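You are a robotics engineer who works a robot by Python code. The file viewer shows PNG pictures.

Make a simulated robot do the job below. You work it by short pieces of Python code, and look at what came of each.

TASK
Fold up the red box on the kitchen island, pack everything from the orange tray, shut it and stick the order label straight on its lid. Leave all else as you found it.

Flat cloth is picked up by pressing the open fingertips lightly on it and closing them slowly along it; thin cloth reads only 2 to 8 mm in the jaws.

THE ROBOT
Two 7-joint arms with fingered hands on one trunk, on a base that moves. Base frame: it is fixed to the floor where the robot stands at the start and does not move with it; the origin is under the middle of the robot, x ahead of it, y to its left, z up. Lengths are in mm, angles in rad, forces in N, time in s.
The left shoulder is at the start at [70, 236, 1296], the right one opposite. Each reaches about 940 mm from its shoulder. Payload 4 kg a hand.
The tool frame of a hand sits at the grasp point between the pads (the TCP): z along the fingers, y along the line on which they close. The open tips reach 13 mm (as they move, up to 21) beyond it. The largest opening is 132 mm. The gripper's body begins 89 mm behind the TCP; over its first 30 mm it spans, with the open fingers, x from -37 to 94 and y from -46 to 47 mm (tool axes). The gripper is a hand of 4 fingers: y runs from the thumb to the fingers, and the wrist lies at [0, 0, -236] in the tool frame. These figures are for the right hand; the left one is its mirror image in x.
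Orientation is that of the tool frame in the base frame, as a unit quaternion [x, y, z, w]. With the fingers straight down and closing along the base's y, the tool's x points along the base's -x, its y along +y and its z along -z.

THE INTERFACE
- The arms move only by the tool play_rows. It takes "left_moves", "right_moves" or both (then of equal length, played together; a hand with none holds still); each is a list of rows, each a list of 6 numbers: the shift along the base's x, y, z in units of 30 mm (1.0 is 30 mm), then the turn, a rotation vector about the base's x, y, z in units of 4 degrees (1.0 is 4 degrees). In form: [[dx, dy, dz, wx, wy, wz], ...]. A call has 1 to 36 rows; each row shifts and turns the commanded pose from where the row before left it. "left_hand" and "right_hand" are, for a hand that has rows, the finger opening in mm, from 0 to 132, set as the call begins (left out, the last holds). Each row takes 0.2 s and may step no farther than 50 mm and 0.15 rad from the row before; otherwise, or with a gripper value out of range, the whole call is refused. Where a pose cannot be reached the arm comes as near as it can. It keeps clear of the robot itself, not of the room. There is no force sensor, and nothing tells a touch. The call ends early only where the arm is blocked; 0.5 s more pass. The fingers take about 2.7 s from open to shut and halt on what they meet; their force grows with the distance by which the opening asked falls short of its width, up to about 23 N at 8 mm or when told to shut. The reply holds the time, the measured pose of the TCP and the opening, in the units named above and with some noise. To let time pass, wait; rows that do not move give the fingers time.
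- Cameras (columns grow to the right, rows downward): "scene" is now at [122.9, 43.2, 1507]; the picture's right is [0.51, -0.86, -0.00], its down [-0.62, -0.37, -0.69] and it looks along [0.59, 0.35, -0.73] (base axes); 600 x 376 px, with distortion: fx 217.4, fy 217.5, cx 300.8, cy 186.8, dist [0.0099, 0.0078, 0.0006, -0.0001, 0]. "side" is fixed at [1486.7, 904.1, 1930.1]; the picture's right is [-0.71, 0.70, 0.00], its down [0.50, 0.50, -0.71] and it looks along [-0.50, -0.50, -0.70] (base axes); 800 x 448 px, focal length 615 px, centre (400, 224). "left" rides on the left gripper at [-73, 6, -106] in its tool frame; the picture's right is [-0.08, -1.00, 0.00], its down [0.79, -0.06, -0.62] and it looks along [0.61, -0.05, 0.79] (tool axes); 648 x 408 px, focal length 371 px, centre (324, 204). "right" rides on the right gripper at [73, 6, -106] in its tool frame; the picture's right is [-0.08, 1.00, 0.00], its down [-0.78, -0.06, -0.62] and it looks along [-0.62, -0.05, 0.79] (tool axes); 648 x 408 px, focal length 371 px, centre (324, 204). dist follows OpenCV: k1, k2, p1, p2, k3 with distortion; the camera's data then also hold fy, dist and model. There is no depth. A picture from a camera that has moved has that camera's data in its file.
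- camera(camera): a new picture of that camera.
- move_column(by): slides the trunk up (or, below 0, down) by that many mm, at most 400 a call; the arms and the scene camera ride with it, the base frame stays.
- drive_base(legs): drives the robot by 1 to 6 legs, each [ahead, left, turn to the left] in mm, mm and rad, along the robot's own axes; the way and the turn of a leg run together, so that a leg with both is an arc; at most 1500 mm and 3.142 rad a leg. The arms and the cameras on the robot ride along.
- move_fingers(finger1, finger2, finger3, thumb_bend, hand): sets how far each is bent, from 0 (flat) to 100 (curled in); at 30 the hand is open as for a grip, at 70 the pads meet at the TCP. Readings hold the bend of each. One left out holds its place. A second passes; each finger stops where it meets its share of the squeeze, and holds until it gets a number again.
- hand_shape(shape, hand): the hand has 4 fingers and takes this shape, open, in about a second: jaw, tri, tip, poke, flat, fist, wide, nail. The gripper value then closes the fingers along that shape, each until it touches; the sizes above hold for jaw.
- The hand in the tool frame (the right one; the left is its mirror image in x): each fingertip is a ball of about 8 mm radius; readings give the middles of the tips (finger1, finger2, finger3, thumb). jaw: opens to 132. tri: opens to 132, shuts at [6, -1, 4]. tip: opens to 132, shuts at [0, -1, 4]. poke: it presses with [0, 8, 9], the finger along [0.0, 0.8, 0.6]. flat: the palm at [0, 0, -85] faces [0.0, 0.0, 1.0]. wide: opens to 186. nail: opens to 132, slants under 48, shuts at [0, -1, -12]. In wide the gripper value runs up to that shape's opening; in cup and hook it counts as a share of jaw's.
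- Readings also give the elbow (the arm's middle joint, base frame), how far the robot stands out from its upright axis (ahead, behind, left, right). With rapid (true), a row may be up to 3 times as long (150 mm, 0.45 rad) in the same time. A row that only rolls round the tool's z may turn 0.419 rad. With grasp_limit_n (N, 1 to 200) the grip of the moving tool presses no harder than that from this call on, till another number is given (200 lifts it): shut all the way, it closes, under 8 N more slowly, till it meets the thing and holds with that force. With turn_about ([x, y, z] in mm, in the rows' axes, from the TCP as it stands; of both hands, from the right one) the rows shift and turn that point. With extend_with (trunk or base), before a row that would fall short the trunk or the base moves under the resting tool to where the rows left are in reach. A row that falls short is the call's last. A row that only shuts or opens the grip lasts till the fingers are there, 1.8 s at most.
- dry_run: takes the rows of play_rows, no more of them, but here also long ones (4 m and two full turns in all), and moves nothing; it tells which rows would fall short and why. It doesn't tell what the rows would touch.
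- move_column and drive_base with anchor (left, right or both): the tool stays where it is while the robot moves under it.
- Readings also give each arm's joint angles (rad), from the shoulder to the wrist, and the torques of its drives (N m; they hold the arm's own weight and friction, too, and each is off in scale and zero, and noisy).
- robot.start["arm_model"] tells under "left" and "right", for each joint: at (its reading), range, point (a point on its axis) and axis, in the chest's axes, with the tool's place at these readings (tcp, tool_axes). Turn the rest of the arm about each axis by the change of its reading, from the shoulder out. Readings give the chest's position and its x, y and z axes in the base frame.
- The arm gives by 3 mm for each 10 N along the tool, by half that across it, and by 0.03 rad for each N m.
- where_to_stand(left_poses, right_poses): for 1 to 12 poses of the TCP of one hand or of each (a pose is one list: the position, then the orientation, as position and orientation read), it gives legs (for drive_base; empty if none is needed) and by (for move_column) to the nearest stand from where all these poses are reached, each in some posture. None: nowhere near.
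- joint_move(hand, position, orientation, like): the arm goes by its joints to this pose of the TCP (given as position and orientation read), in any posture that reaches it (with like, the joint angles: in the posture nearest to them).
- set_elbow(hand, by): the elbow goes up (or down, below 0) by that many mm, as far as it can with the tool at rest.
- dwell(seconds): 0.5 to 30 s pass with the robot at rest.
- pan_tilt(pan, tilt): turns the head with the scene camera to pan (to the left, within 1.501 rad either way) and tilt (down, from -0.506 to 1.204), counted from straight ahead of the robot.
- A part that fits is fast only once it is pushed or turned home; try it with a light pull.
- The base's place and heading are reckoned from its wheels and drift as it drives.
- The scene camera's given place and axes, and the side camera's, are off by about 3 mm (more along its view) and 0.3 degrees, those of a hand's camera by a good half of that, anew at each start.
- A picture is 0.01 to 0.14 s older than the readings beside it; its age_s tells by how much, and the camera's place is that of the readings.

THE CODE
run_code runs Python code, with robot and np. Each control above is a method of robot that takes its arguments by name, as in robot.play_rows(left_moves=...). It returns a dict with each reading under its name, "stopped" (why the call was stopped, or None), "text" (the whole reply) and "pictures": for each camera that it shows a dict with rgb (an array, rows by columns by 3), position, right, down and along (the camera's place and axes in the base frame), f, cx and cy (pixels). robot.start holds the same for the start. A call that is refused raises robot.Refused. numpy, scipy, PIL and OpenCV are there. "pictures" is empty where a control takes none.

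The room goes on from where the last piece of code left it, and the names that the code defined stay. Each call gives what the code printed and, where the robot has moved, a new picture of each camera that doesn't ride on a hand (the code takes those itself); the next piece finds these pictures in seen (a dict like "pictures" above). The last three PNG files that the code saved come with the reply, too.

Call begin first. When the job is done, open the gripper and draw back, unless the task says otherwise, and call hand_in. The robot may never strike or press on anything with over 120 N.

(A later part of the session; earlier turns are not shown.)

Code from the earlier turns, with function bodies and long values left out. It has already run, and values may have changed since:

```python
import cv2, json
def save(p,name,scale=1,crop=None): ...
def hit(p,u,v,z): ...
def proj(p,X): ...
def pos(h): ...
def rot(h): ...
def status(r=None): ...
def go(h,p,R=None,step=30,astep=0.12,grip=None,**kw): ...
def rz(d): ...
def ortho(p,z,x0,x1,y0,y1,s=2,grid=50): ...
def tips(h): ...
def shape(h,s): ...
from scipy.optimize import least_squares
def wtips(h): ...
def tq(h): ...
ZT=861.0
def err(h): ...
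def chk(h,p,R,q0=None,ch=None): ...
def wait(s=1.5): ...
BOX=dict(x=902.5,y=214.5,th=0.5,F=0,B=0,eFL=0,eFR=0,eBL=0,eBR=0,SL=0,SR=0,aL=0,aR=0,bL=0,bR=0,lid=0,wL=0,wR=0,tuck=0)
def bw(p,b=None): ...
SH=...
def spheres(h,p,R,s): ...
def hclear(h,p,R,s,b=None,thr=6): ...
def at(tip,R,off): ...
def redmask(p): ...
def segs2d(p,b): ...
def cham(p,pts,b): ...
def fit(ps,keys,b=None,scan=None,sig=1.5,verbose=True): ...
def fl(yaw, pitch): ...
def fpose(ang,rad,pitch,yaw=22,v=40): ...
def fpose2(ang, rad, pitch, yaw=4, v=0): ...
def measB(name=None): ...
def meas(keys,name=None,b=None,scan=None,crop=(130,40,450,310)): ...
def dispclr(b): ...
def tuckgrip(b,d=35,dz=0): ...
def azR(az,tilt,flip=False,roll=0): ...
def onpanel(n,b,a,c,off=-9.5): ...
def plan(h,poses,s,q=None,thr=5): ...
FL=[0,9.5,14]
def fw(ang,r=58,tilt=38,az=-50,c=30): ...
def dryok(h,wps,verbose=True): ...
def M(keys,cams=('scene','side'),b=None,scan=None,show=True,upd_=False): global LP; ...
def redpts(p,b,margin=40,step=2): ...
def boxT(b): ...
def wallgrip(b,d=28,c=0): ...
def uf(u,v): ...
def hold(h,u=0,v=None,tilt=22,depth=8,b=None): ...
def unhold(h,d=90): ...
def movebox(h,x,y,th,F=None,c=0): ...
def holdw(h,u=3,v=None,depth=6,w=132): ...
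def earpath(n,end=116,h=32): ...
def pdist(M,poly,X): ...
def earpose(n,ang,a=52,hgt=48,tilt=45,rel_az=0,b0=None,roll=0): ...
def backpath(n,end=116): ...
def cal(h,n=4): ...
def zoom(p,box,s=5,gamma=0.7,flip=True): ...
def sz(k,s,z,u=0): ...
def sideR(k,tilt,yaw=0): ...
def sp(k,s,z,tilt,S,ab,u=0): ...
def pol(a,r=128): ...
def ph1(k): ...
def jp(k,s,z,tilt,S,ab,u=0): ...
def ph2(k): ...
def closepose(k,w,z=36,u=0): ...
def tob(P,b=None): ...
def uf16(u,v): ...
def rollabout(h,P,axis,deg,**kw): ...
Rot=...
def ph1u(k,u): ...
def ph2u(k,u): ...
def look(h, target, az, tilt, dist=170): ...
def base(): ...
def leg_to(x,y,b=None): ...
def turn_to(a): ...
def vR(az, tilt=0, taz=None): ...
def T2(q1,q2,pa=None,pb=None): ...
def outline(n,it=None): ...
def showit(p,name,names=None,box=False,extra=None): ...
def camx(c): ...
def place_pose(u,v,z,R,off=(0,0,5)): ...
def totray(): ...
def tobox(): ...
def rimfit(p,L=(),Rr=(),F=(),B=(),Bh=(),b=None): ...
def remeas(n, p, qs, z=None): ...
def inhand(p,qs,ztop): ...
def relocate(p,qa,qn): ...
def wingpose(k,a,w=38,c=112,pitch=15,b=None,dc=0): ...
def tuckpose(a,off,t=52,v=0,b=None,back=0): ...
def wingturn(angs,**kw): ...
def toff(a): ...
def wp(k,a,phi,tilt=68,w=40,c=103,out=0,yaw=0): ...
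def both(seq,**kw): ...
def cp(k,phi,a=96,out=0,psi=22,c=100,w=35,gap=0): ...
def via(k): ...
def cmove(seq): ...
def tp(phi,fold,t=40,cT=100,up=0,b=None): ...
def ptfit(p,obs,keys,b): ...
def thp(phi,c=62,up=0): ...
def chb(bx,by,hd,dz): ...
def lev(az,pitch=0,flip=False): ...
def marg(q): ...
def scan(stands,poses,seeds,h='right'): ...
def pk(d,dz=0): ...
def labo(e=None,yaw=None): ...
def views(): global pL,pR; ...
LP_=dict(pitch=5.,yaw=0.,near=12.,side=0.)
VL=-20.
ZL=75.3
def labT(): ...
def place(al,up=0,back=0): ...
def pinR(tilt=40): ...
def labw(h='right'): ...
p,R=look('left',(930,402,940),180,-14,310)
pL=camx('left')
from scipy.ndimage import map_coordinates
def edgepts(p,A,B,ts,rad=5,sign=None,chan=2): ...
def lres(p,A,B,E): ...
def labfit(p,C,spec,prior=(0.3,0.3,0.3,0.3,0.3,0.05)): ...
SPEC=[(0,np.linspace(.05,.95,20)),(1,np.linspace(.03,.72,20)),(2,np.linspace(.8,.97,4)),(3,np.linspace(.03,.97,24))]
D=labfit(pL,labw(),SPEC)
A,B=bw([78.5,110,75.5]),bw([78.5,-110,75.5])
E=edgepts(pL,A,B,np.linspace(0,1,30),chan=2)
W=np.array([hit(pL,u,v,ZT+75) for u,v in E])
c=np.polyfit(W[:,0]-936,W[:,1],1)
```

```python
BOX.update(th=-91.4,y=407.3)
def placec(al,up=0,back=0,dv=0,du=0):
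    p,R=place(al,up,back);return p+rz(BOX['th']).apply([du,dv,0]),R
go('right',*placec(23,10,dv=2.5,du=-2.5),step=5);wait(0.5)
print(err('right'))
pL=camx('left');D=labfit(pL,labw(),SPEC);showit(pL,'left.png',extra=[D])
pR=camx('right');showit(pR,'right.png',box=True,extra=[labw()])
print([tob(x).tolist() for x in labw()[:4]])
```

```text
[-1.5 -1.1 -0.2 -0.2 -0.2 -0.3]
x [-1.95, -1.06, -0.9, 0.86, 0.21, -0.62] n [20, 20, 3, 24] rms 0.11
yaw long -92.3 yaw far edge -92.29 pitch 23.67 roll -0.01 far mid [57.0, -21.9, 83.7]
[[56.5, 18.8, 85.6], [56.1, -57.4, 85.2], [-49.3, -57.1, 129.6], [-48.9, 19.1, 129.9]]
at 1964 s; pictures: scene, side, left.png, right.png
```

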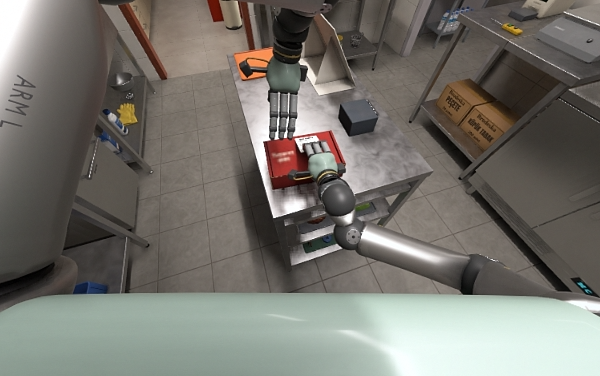

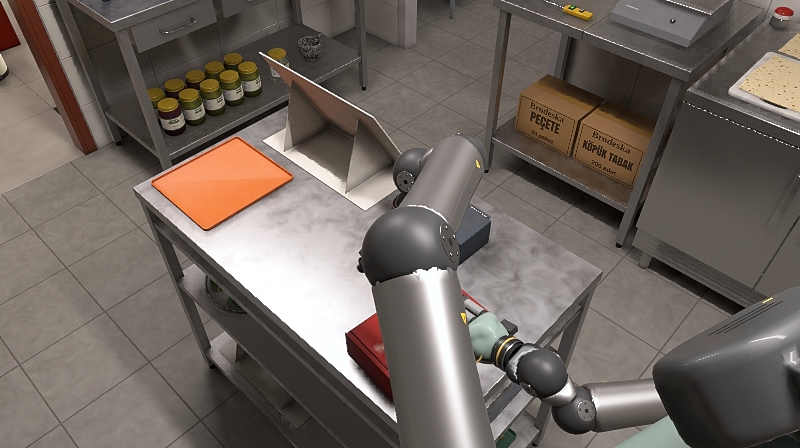

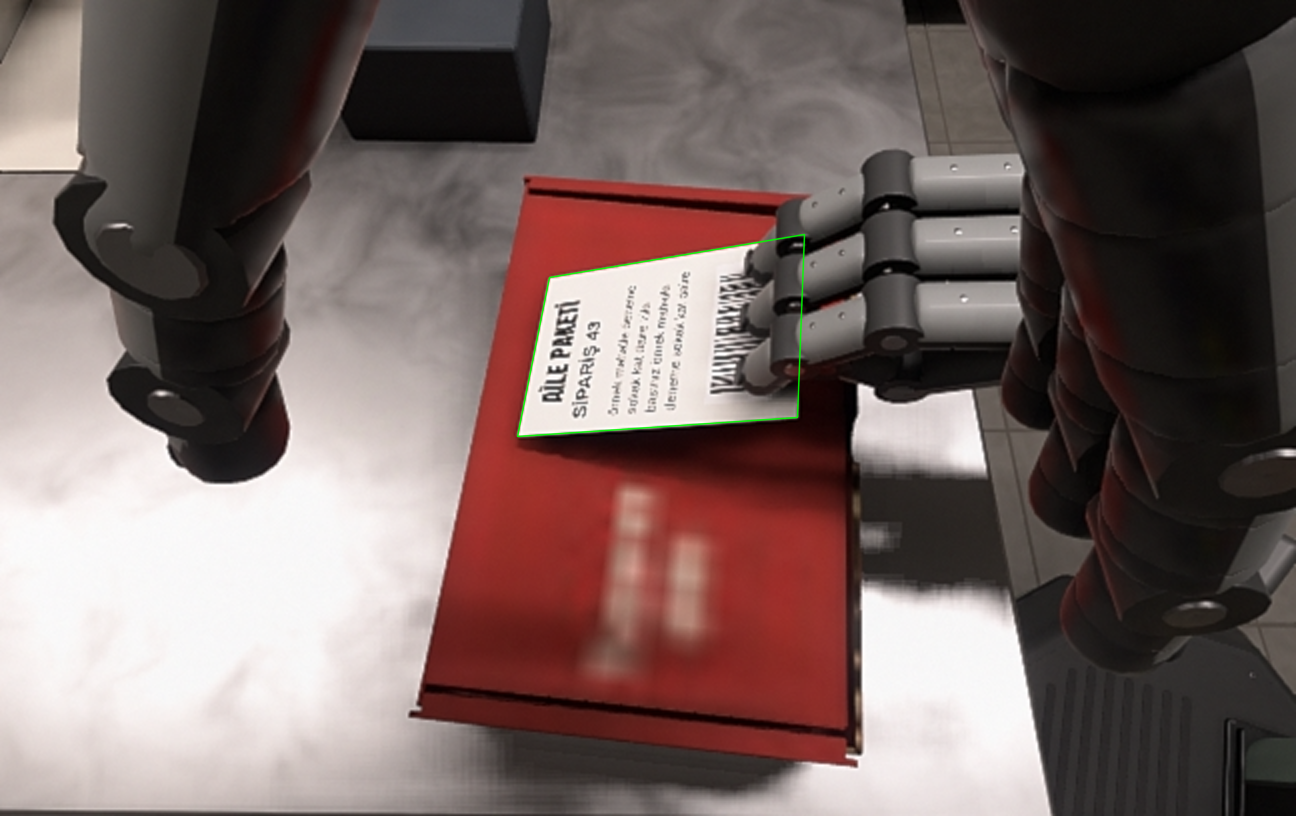

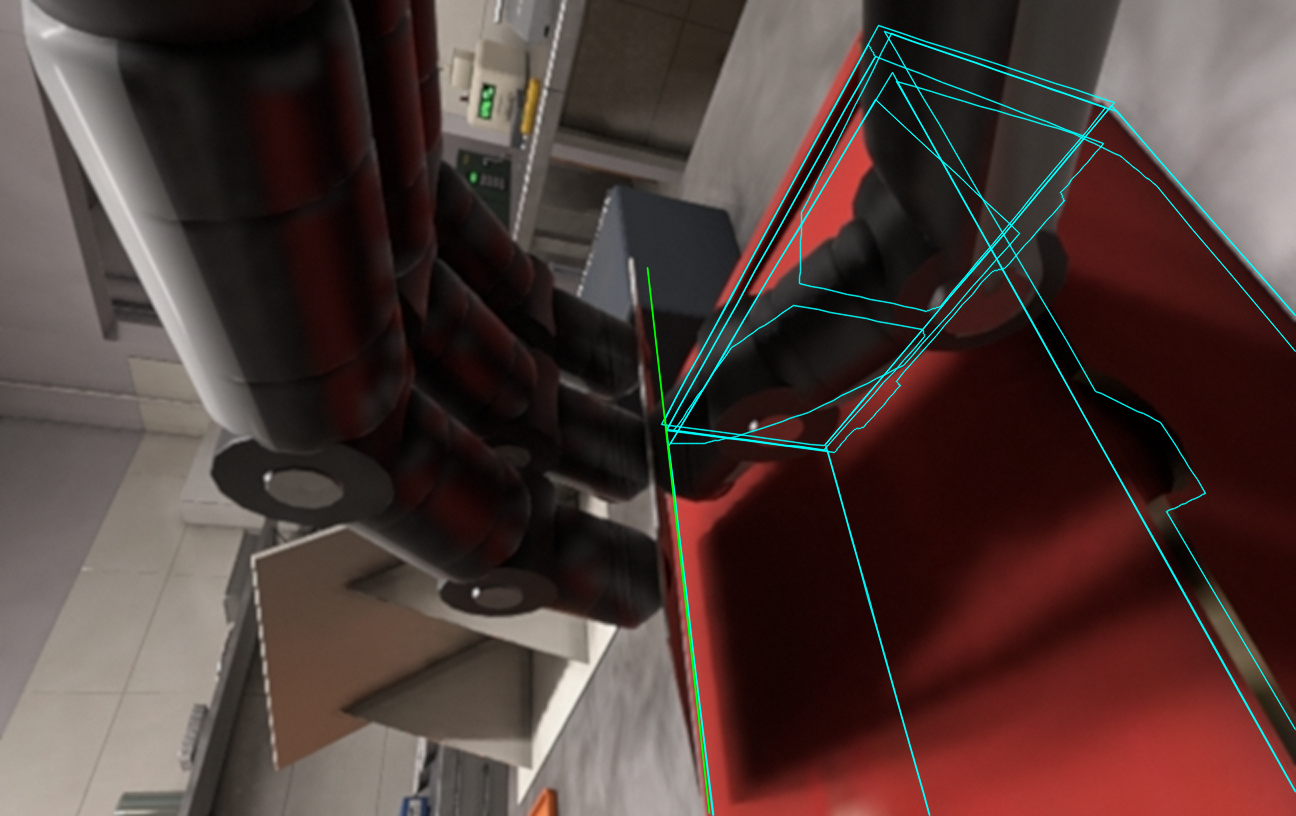

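```python
LP_['yaw']=-0.8
go('right',*placec(23,4,dv=3.5,du=-2.5),step=2);wait(0.5)
print(err('right'))
pL=camx('left');D=labfit(pL,labw(),SPEC)
save(zoom(pL,(220,80,450,260),5,gamma=0.7),'z1.png')
pR=camx('right');save(zoom(pR,(280,100,620,408),3,gamma=0.55),'z2.png')
print([tob(x).tolist() for x in labw()[:4]])
```

```text
[-3.1 -0.8 -1.1 -0.   0.   0. ]
x [0.76, -0.95, -1.53, 1.02, -0.56, 0.85] n [20, 20, 2, 24] rms 0.13
yaw long -90.27 yaw far edge -90.52 pitch 24.01 roll 0.55 far mid [56.4, -17.7, 75.8]
[[55.8, 18.6, 78.2], [55.9, -57.6, 78.2], [-49.3, -57.7, 122.9], [-49.4, 18.5, 122.9]]
at 1966 s; pictures: scene, side, z1.png, z2.png
```

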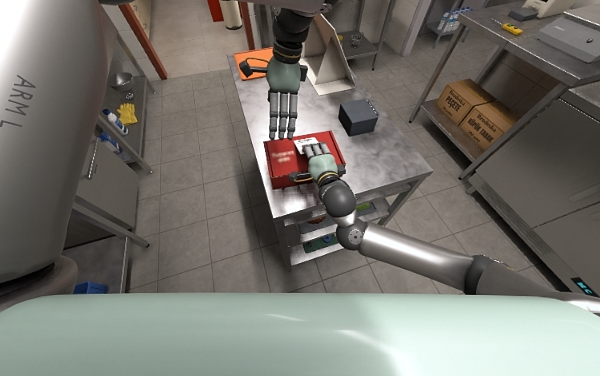

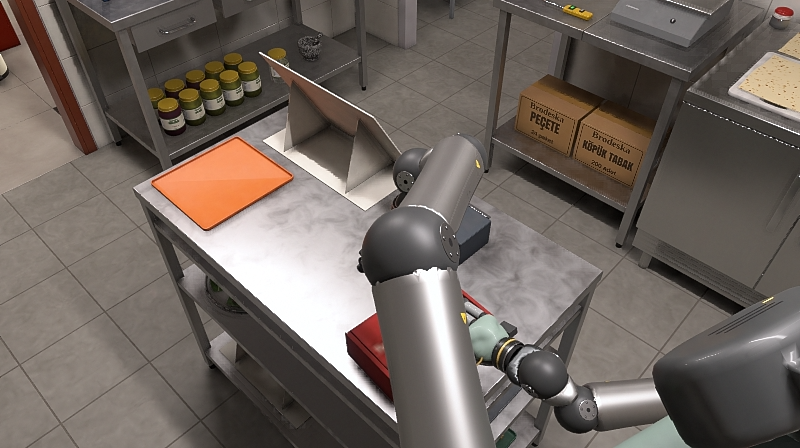

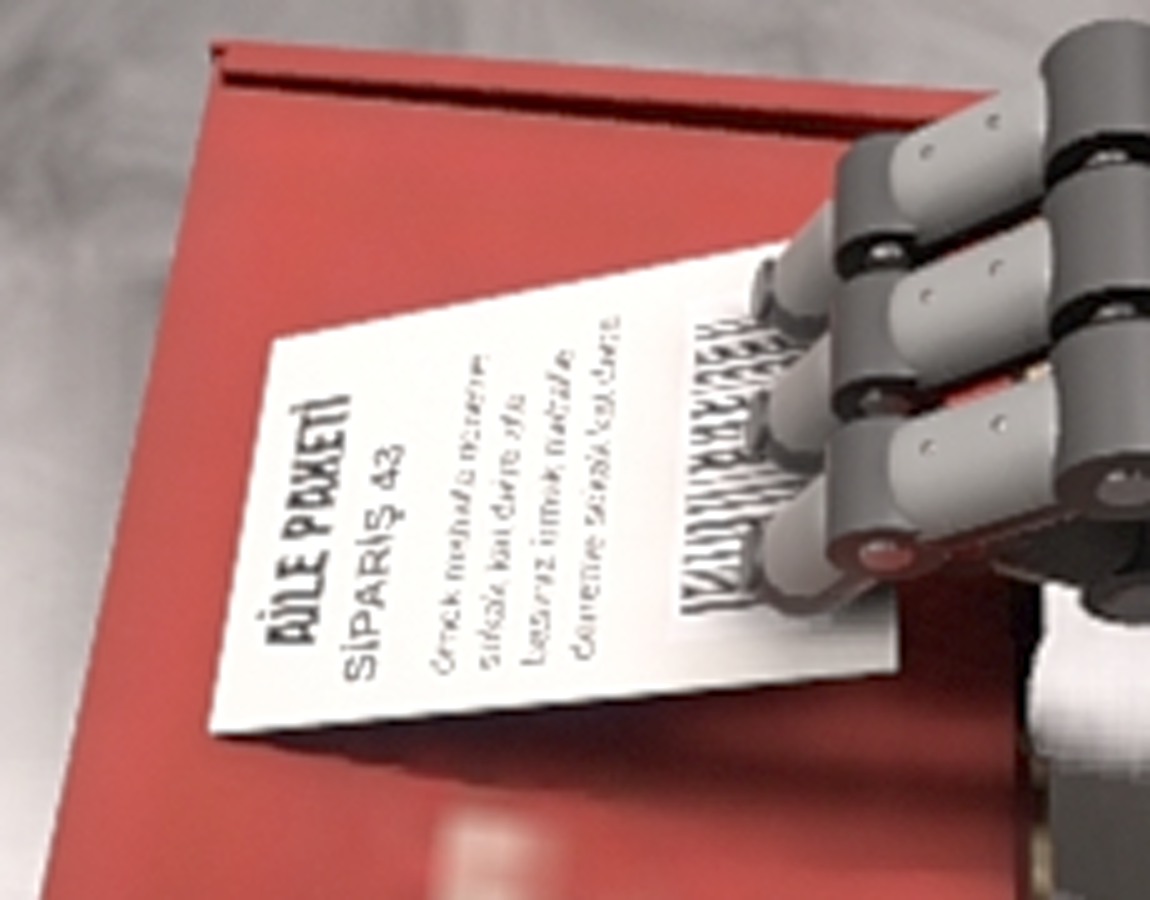

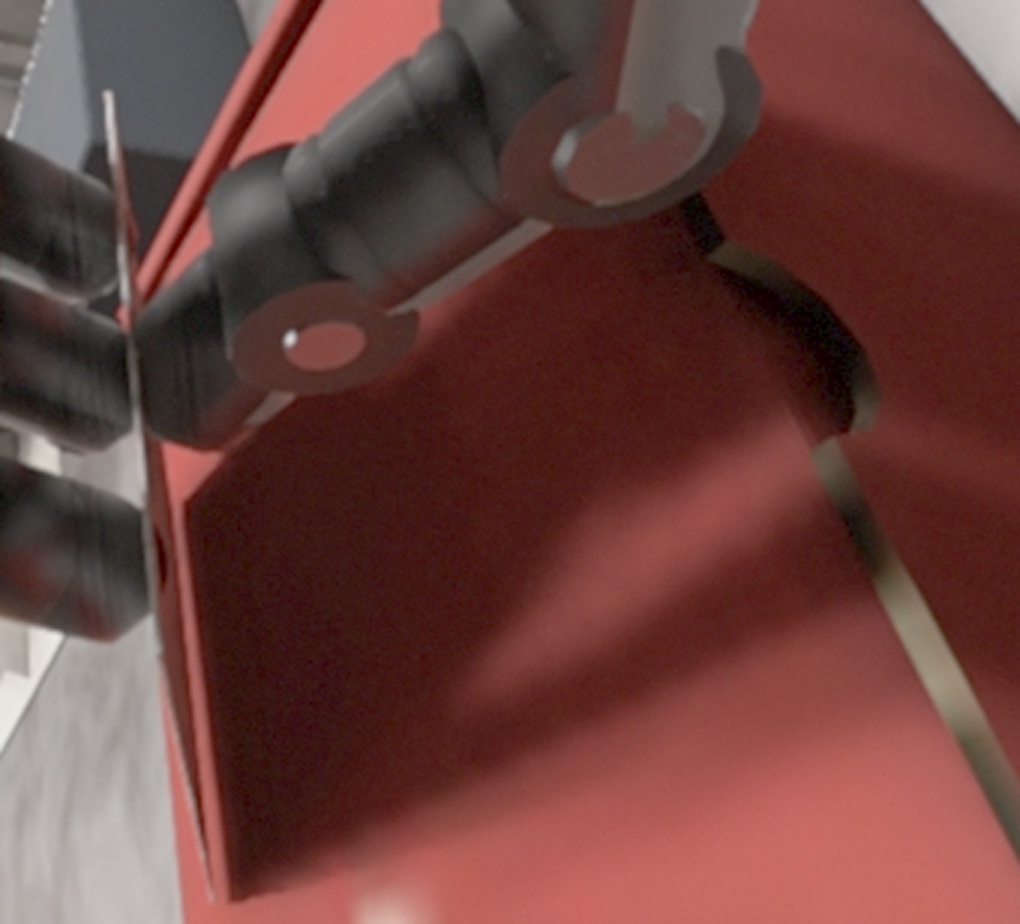

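```python
LP_['yaw']=-0.3
go('right',*placec(23,3,dv=2.5,du=-2.5),step=2);wait(0.7)
print(err('right'))
for i in range(2):
    pL=camx('left');D=labfit(pL,labw(),SPEC)
A,B=bw([78.5,110,75.5]),bw([78.5,-110,75.5]);E=edgepts(pL,A,B,np.linspace(0,1,30),chan=2)
W=np.array([hit(pL,u,v,ZT+75) for u,v in E]);c=np.polyfit(W[:,0]-936,W[:,1],1);print('back edge',np.degrees(np.arctan(c[0])),c[1])
E=edgepts(pL,D[0],D[1],np.linspace(0.05,.95,30),chan=2)
W=np.array([hit(pL,u,v,ZT+77) for u,v in E]);c=np.polyfit(W[:,0]-936,W[:,1],1);print('label far edge',np.degrees(np.arctan(c[0])),c[1])
pR=camx('right');save(zoom(pR,(280,100,620,408),3,gamma=0.55),'z2.png')
```

```text
[-2.8  0.2 -0.7 -0.  -0.4  0.1]
x [-0.37, -1.91, -1.69, 1.05, -0.32, 0.34] n [20, 20, 3, 24] rms 0.12
yaw long -90.71 yaw far edge -91.01 pitch 24.04 roll 0.67 far mid [56.4, -19.8, 75.0]
x [-0.36, -1.92, -1.67, 1.08, -0.32, 0.33] n [20, 20, 3, 24] rms 0.12
yaw long -90.72 yaw far edge -91.02 pitch 24.07 roll 0.67 far mid [56.4, -19.8, 75.0]
back edge -1.3129777079877771 328.97500980964594
label far edge -1.1152752971230968 351.4991504006289
at 1967 s; pictures: scene, side, z2.png
```

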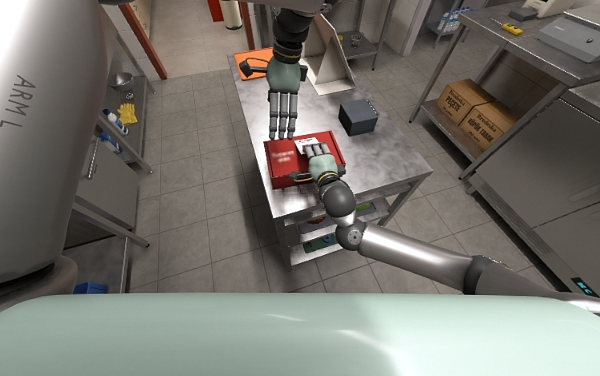

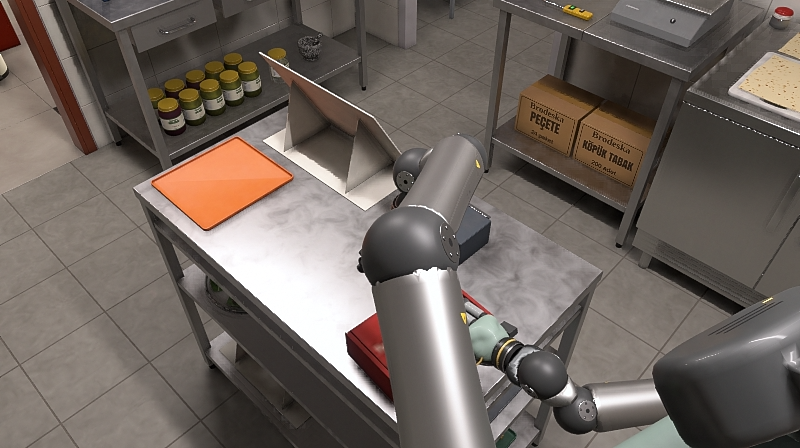

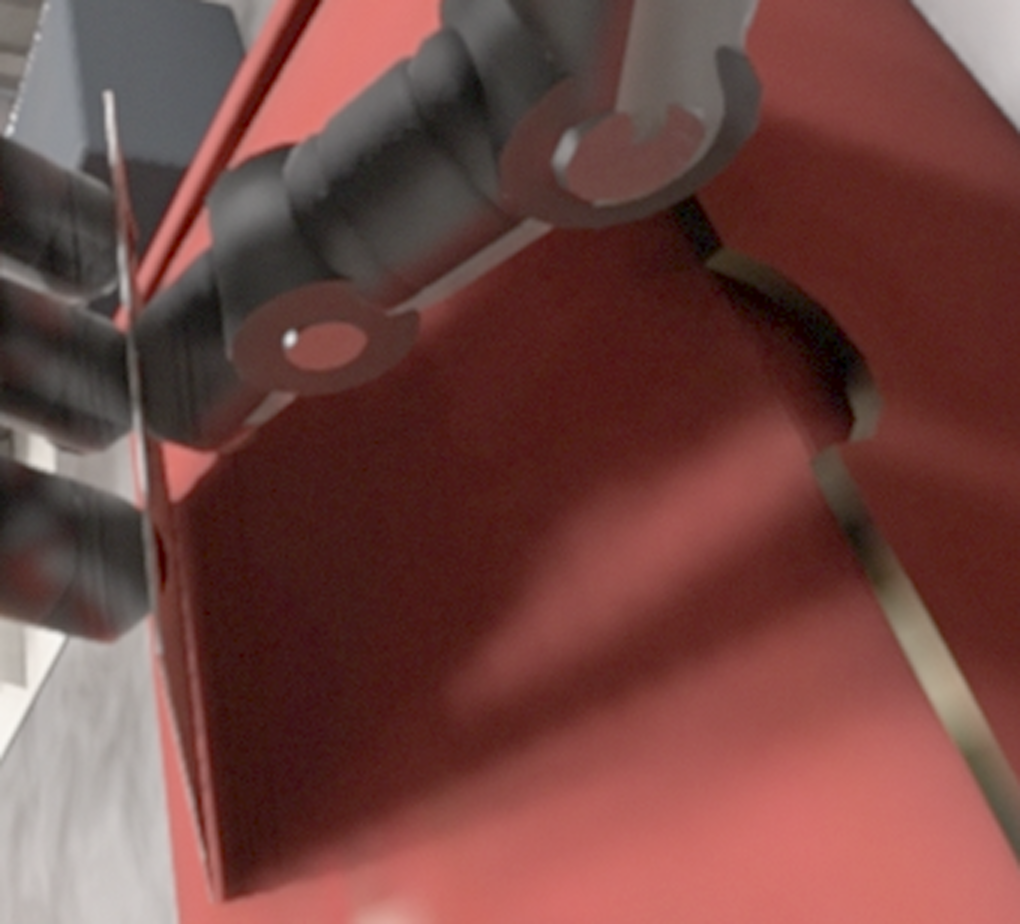

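```python
go('right',*placec(23,1.0,dv=2.5,du=-2.5),step=1);wait(0.5)
pL=camx('left');D=labfit(pL,labw(),SPEC)
pR=camx('right');save(zoom(pR,(280,100,620,408),3,gamma=0.55),'z2.png')
FE=bw([56.3,VL,ZL+0.3]);dl=rz(BOX['th']).apply([-np.cos(np.radians(23.5)),0,np.sin(np.radians(23.5))]);nl=rz(BOX['th']).apply([np.sin(np.radians(23.5)),0,np.cos(np.radians(23.5))])
def pinball(c=11,up=0): return FE+dl*c+nl*(8+up)
XR,rR,lR=spheres('right',pos('right'),rot('right'),[71]*4)
def extra(p,R,s='flat'):
    X,r,lab=spheres('left',p,R,s);d=np.linalg.norm(X[:,None]-XR[None],axis=2)-r[:,None]-rR[None];i,j=np.unravel_index(d.argmin(),d.shape)
    rel_=X-FE;a=rel_@dl;s_=rel_@np.cross(nl,dl);n=rel_@nl-r;m=(a>-3)&(a<118)&(np.abs(s_)<46)
    o={}
    for k in np.where(m)[0]: o[lab[k]]=min(o.get(lab[k],99),round(n[k]))
    return f'hand-hand {lab[i]}/{lR[j]} {d.min():.0f}',{k:v for k,v in o.items() if v<20}
print(SH['flat'])
for nm,R,off in [('two15',azR(BOX['th'],15),FL),('two25',azR(BOX['th'],25),FL),('side30',pinR(30),np.array(FL)+[-23,0,0]),('side40',pinR(40),np.array(FL)+[-23,0,0]),('diag',azR(BOX['th']-45,30),np.array(FL)+[-23,0,0])]:
    p=at(pinball(),R,off);print(nm);q=chk('left',p,R,[1.7,0.4,-1.9,1.4,-0.9,0.3,1.8]);print('    ',hclear('left',p,R,'flat',thr=12),extra(p,R))
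```

```text
x [-0.47, -1.77, -1.88, 0.65, -0.25, 0.27] n [20, 20, 2, 24] rms 0.11
yaw long -90.8 yaw far edge -91.07 pitch 23.64 roll 0.61 far mid [56.7, -19.7, 74.4]
[[24, -44, 15, -8, 10, 14], [35, -42, 36, -7, 35, 16], [24, -44, 15, -8, 10, 14], [-5, -49, 13, -19, 23, 0]]
two15
left [915.2 371.2 962.1] e 0.0 0.0 q [1.68, -0.04, -1.88, 1.07, -1.29, -0.01, 2.92] elb [1175.5  552.3 1319.2] clear sign/table (368, 159)
     B:f2tip:12 lid:f1tip:7 lid:f2tip:11 lid:f3tip:7 ('hand-hand th0/f21 29', {'f12': 7, 'f1tip': 0, 'f32': 7, 'f3tip': 0, 'thtip': 19})
two25
left [915.3 372.9 959.7] e 1.0 0.4 q [1.53, 0.03, -1.64, 1.2, -1.41, -0.44, 2.94] elb [1196.3  544.  1274.8] clear sign/table (388, 150)
     lid:f1tip:7 lid:f3tip:7 ('hand-hand palm/f21 11', {'f11': 18, 'f12': 6, 'f1tip': 0, 'f31': 18, 'f32': 6, 'f3tip': 0, 'thtip': 19})
side30
left [929.6 335.  958.4] e 0.0 0.0 q [1.69, 0.29, -2.05, 1.15, -0.68, 0.47, 1.31] elb [1288.7  528.  1316.1] clear sign/table (366, 145)
     lid:f1tip:7 ('hand-hand cam/f11 53', {'f11': 19, 'f12': 7, 'f1tip': 0})
side40
left [930.6 335.  955.6] e 0.0 0.0 q [1.61, 0.41, -1.98, 1.22, -0.54, 0.45, 1.27] elb [1330.   527.8 1290.2] clear sign/table (379, 131)
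     lid:f1tip:7 ('hand-hand cam/f11 57', {'f11': 18, 'f12': 6, 'f1tip': 0})
diag
left [941.8 352.2 958.4] e 0.0 0.0 q [1.66, 0.38, -1.89, 1.53, -0.85, -0.2, 2.14] elb [1317.5  527.7 1310.8] clear sign/table (407, 145)
     B:f3tip:7 lid:f1tip:7 lid:f3tip:7 ('hand-hand cam/f21 20', {'f11': 18, 'f12': 6, 'f1tip': 0})
at 1968 s; pictures: scene, side, z2.png
```

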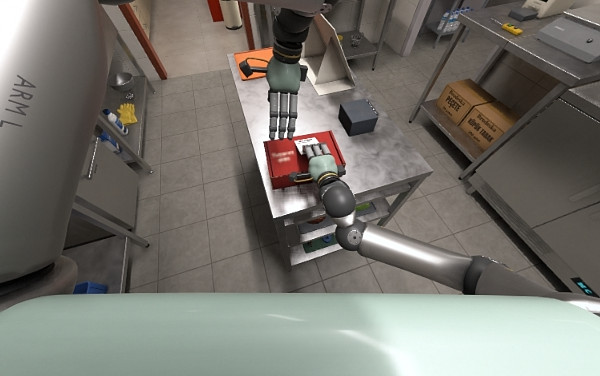

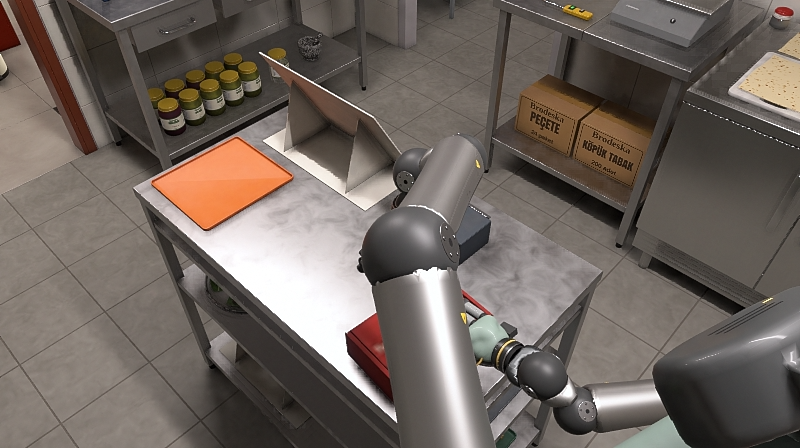

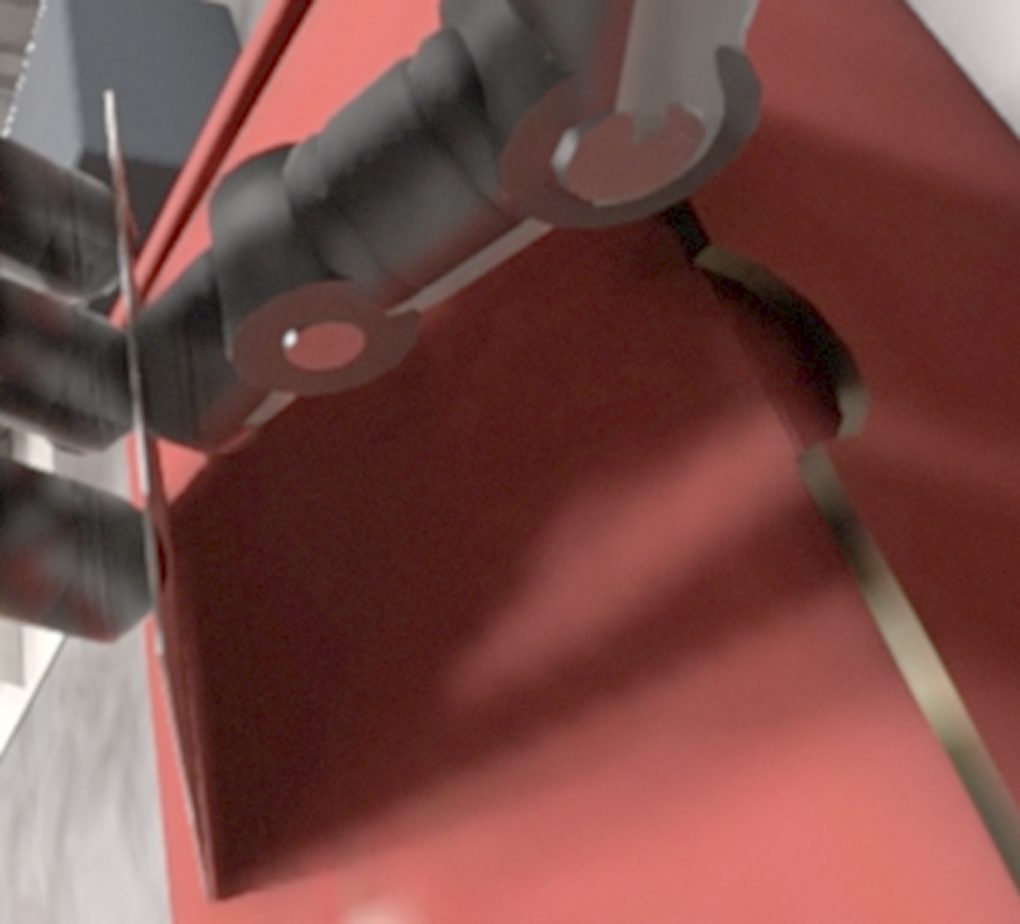

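```python
Rn=pinR(40);OFF=np.array(FL)+[-23,0,0]
def pinp(up,c=11): return at(pinball(c)+[0,0,up],Rn,OFF)
go('left',np.array([1040,360,1100.]),vR(90+35))
shape('left','flat')
go('left',pinp(110)+[50,0,0],Rn);wait(0.5);print(np.round(tips('left'),1))
OFF=np.array(tips('left')[0])
go('left',pinp(40),Rn,step=15);go('left',pinp(8),Rn,step=6);wait(0.5)
print(tob(wtips('left')[0]),tob(pinball()),err('left'))
pL=camx('left');showit(pL,'left.png',extra=[D])
pR=camx('right');save(zoom(pR,(200,150,460,408),4,gamma=0.6),'z2.png')
```

```text
[[-23.5   8.8  14.2]
 [ -0.2  30.8  15.3]
 [ 23.2   8.8  13.9]
 [  0.6  20.1   2.2]]
[ 49.  -19.  100.3] [ 49.4 -20.   90. ] [ 1.   0.3  2.2  0.4 -0.1 -0. ]
at 1979 s; pictures: scene, side, left.png, z2.png
```

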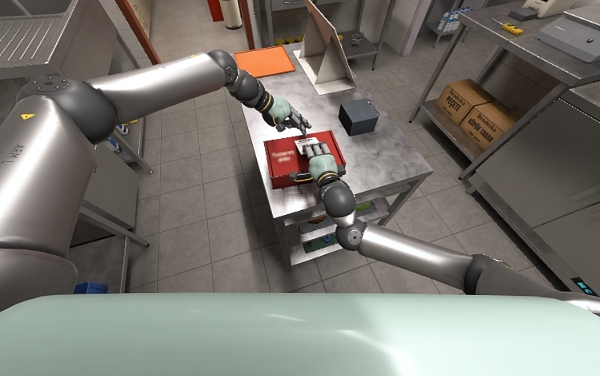

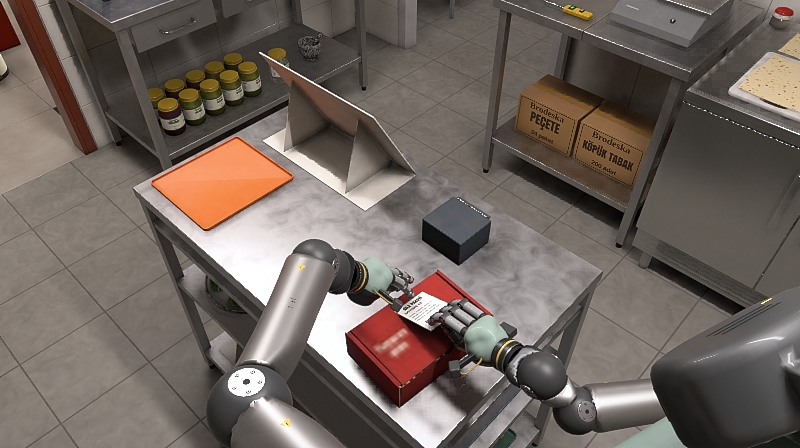

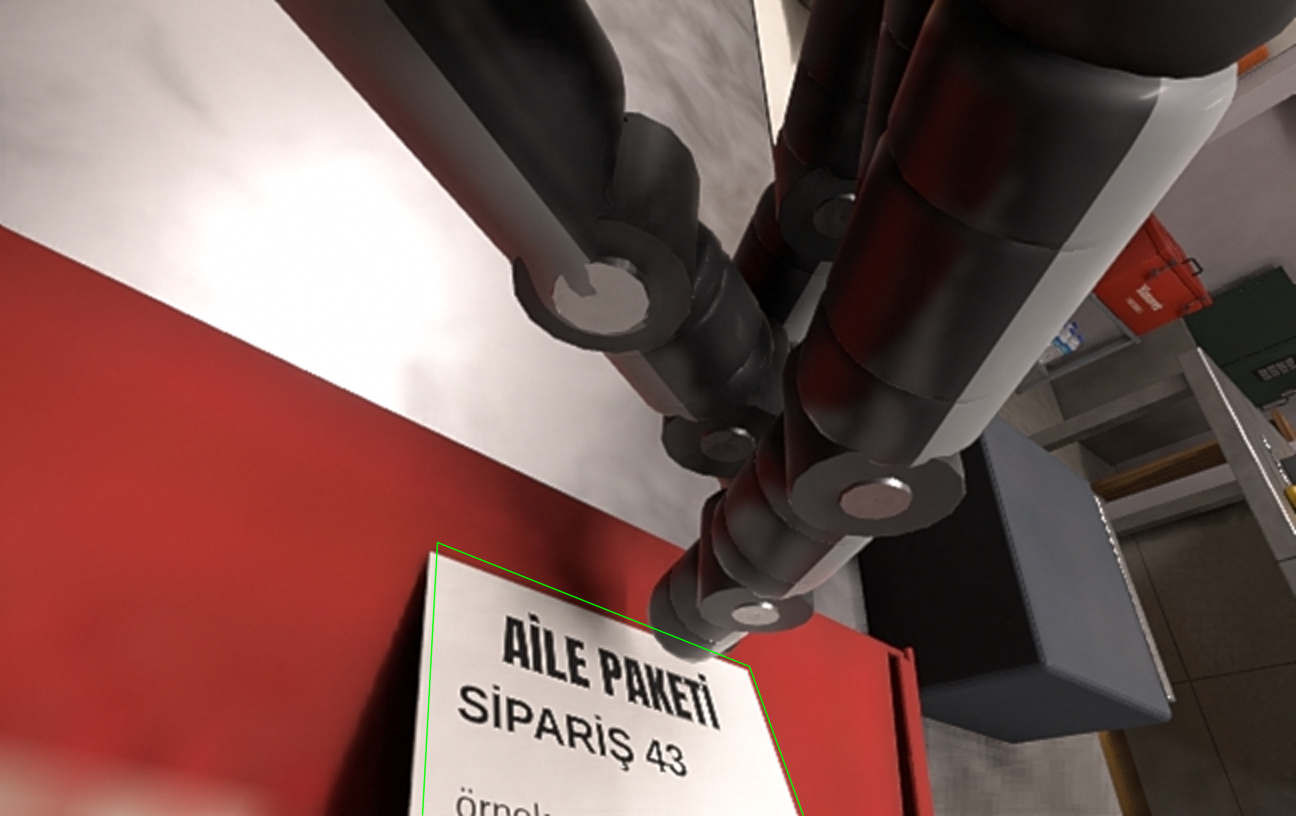

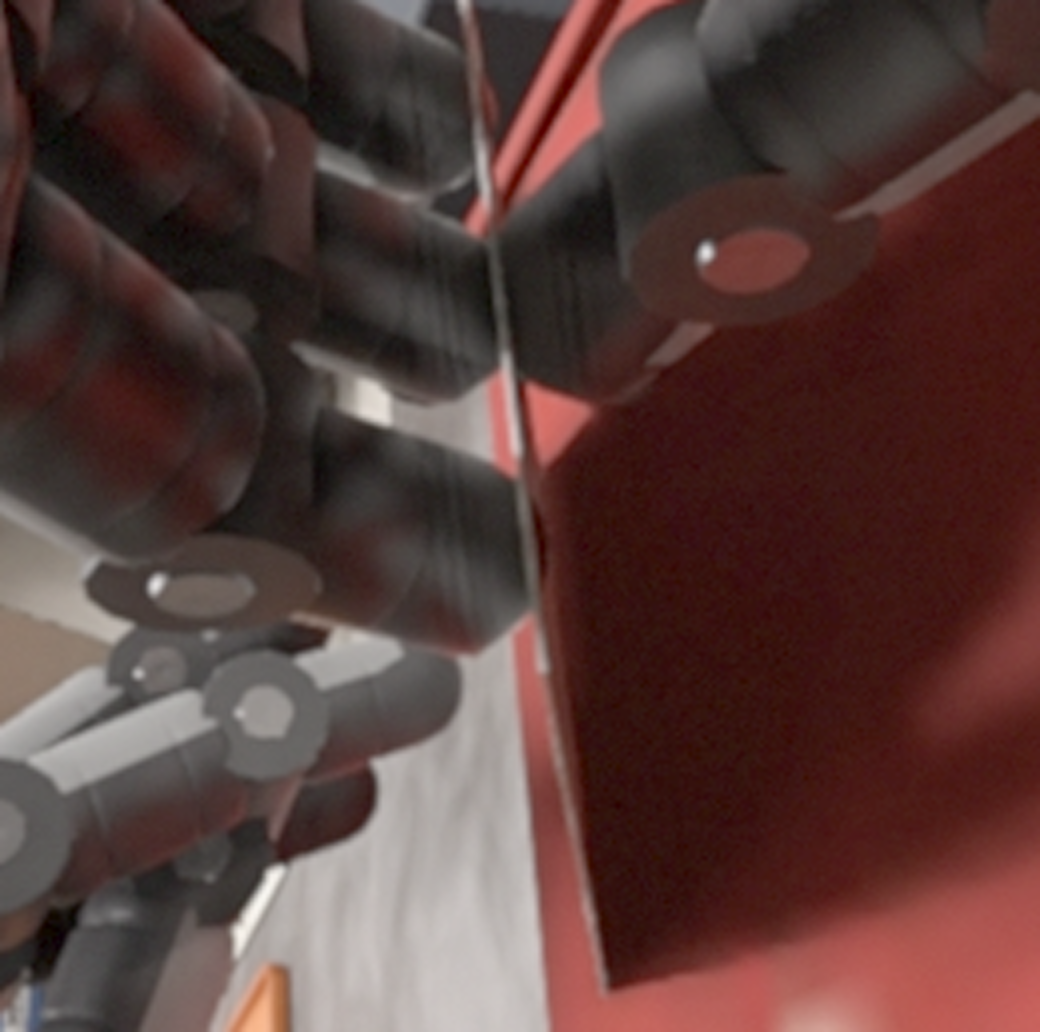

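```python
Z=[]
for up in (-1,-3.5):
    go('left',pinp(up),Rn,step=2);wait(0.5);print(tob(wtips('left')[0]),err('left'),err('right'),np.round(tips('left')[0],1))
    pR=camx('right');Z.append(zoom(pR,(270,270,380,408),7,gamma=0.6))
save(np.hstack(Z),'z2.png')
pL=camx('left');showit(pL,'left.png',extra=[D])
```

```text
[ 50.3 -19.4  91.9] [ 0.6 -0.9  2.8  0.3 -0.1  0. ] [-2.5  0.4  0.2 -0.  -0.3 -0. ] [-23.5   8.8  14.2]
[ 49.8 -19.1  90. ] [ 0.9 -0.4  3.4  0.3 -0.1  0. ] [-2.5  0.4  0.2 -0.  -0.3 -0. ] [-23.5   8.8  14.2]
at 1982 s; pictures: scene, side, z2.png, left.png
```

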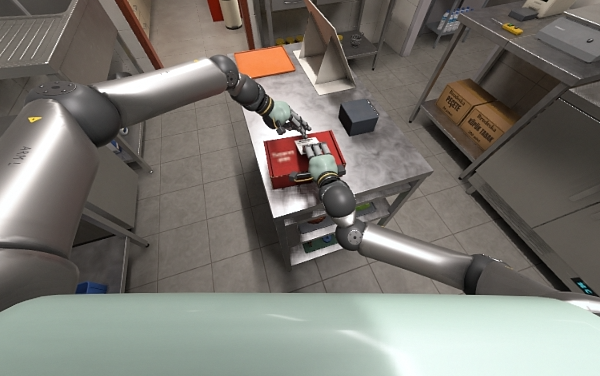

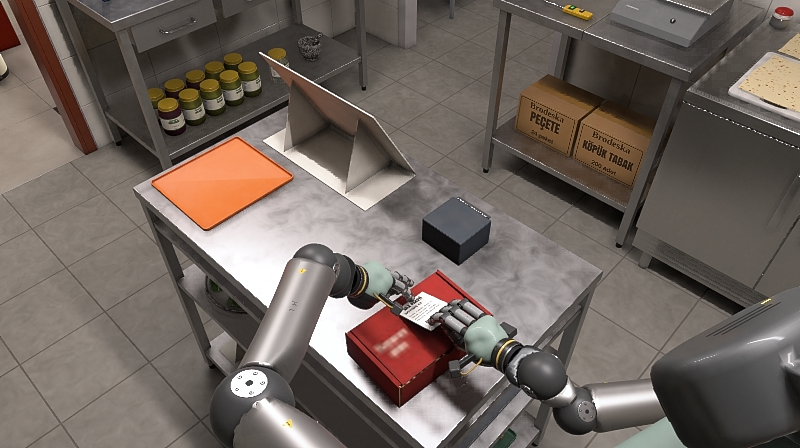

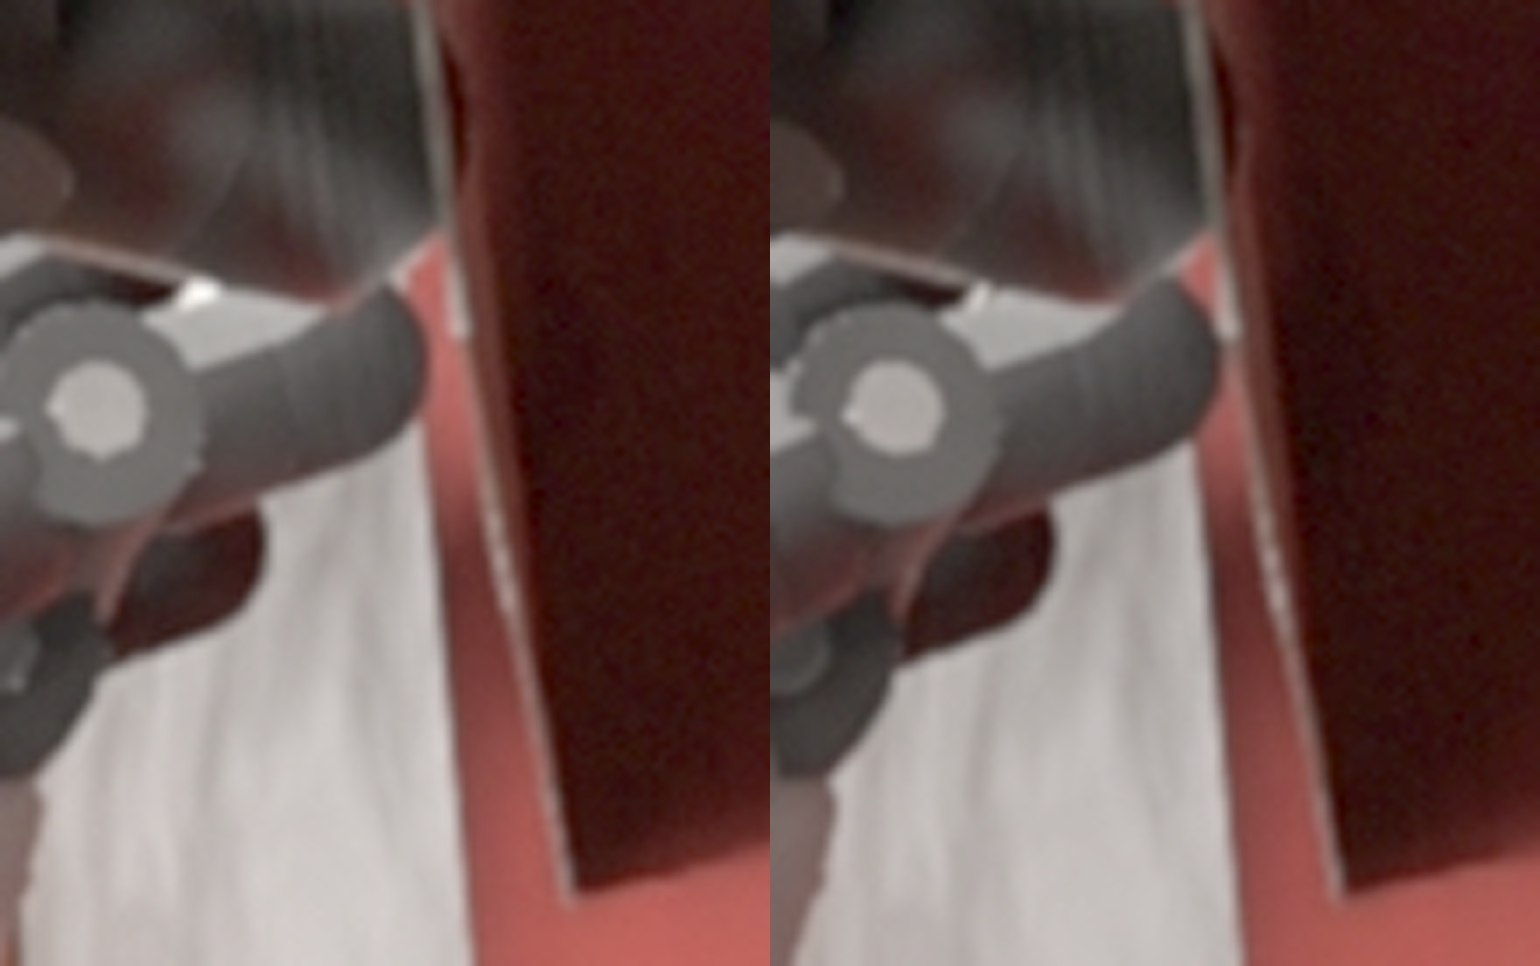

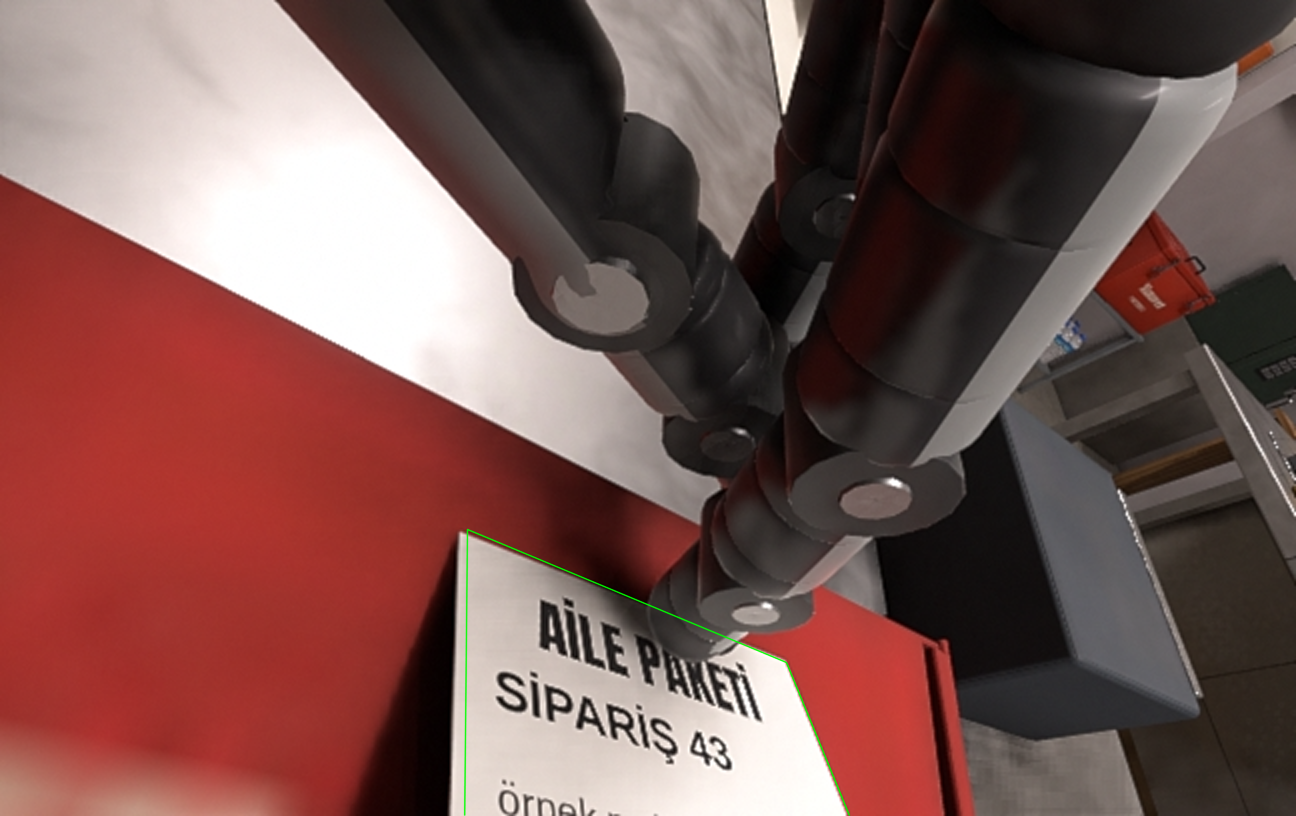

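```python
Z=[]
for up in (-5,-6.5):
    go('left',pinp(up)+[0,1,0],Rn,step=2);wait(0.5);print(tob(wtips('left')[0]),err('left'),err('right'),np.round(tips('left')[0],1),tq('left'))
    pR=camx('right');Z.append(zoom(pR,(270,270,380,408),7,gamma=0.6))
save(np.hstack(Z),'z2.png')
pL=camx('left');showit(pL,'left.png',extra=[D])
```

```text
[ 49.5 -19.5  87.6] [ 0.5 -1.1  2.5  0.3 -0.1  0. ] [-2.5  0.4  0.2 -0.  -0.3 -0. ] [-23.5   8.8  14.2] [24.7 -0.   9.6  0.2  1.   0.1  0. ]
[ 50.5 -18.   85. ] [ 2.  -2.1  1.4  0.3 -0.1  0. ] [-2.5  0.5  0.1 -0.  -0.3 -0. ] [-23.5   8.8  14.2] [24.5 -0.   9.5  0.4  1.   0.   0. ]
at 1984 s; pictures: scene, side, z2.png, left.png
```

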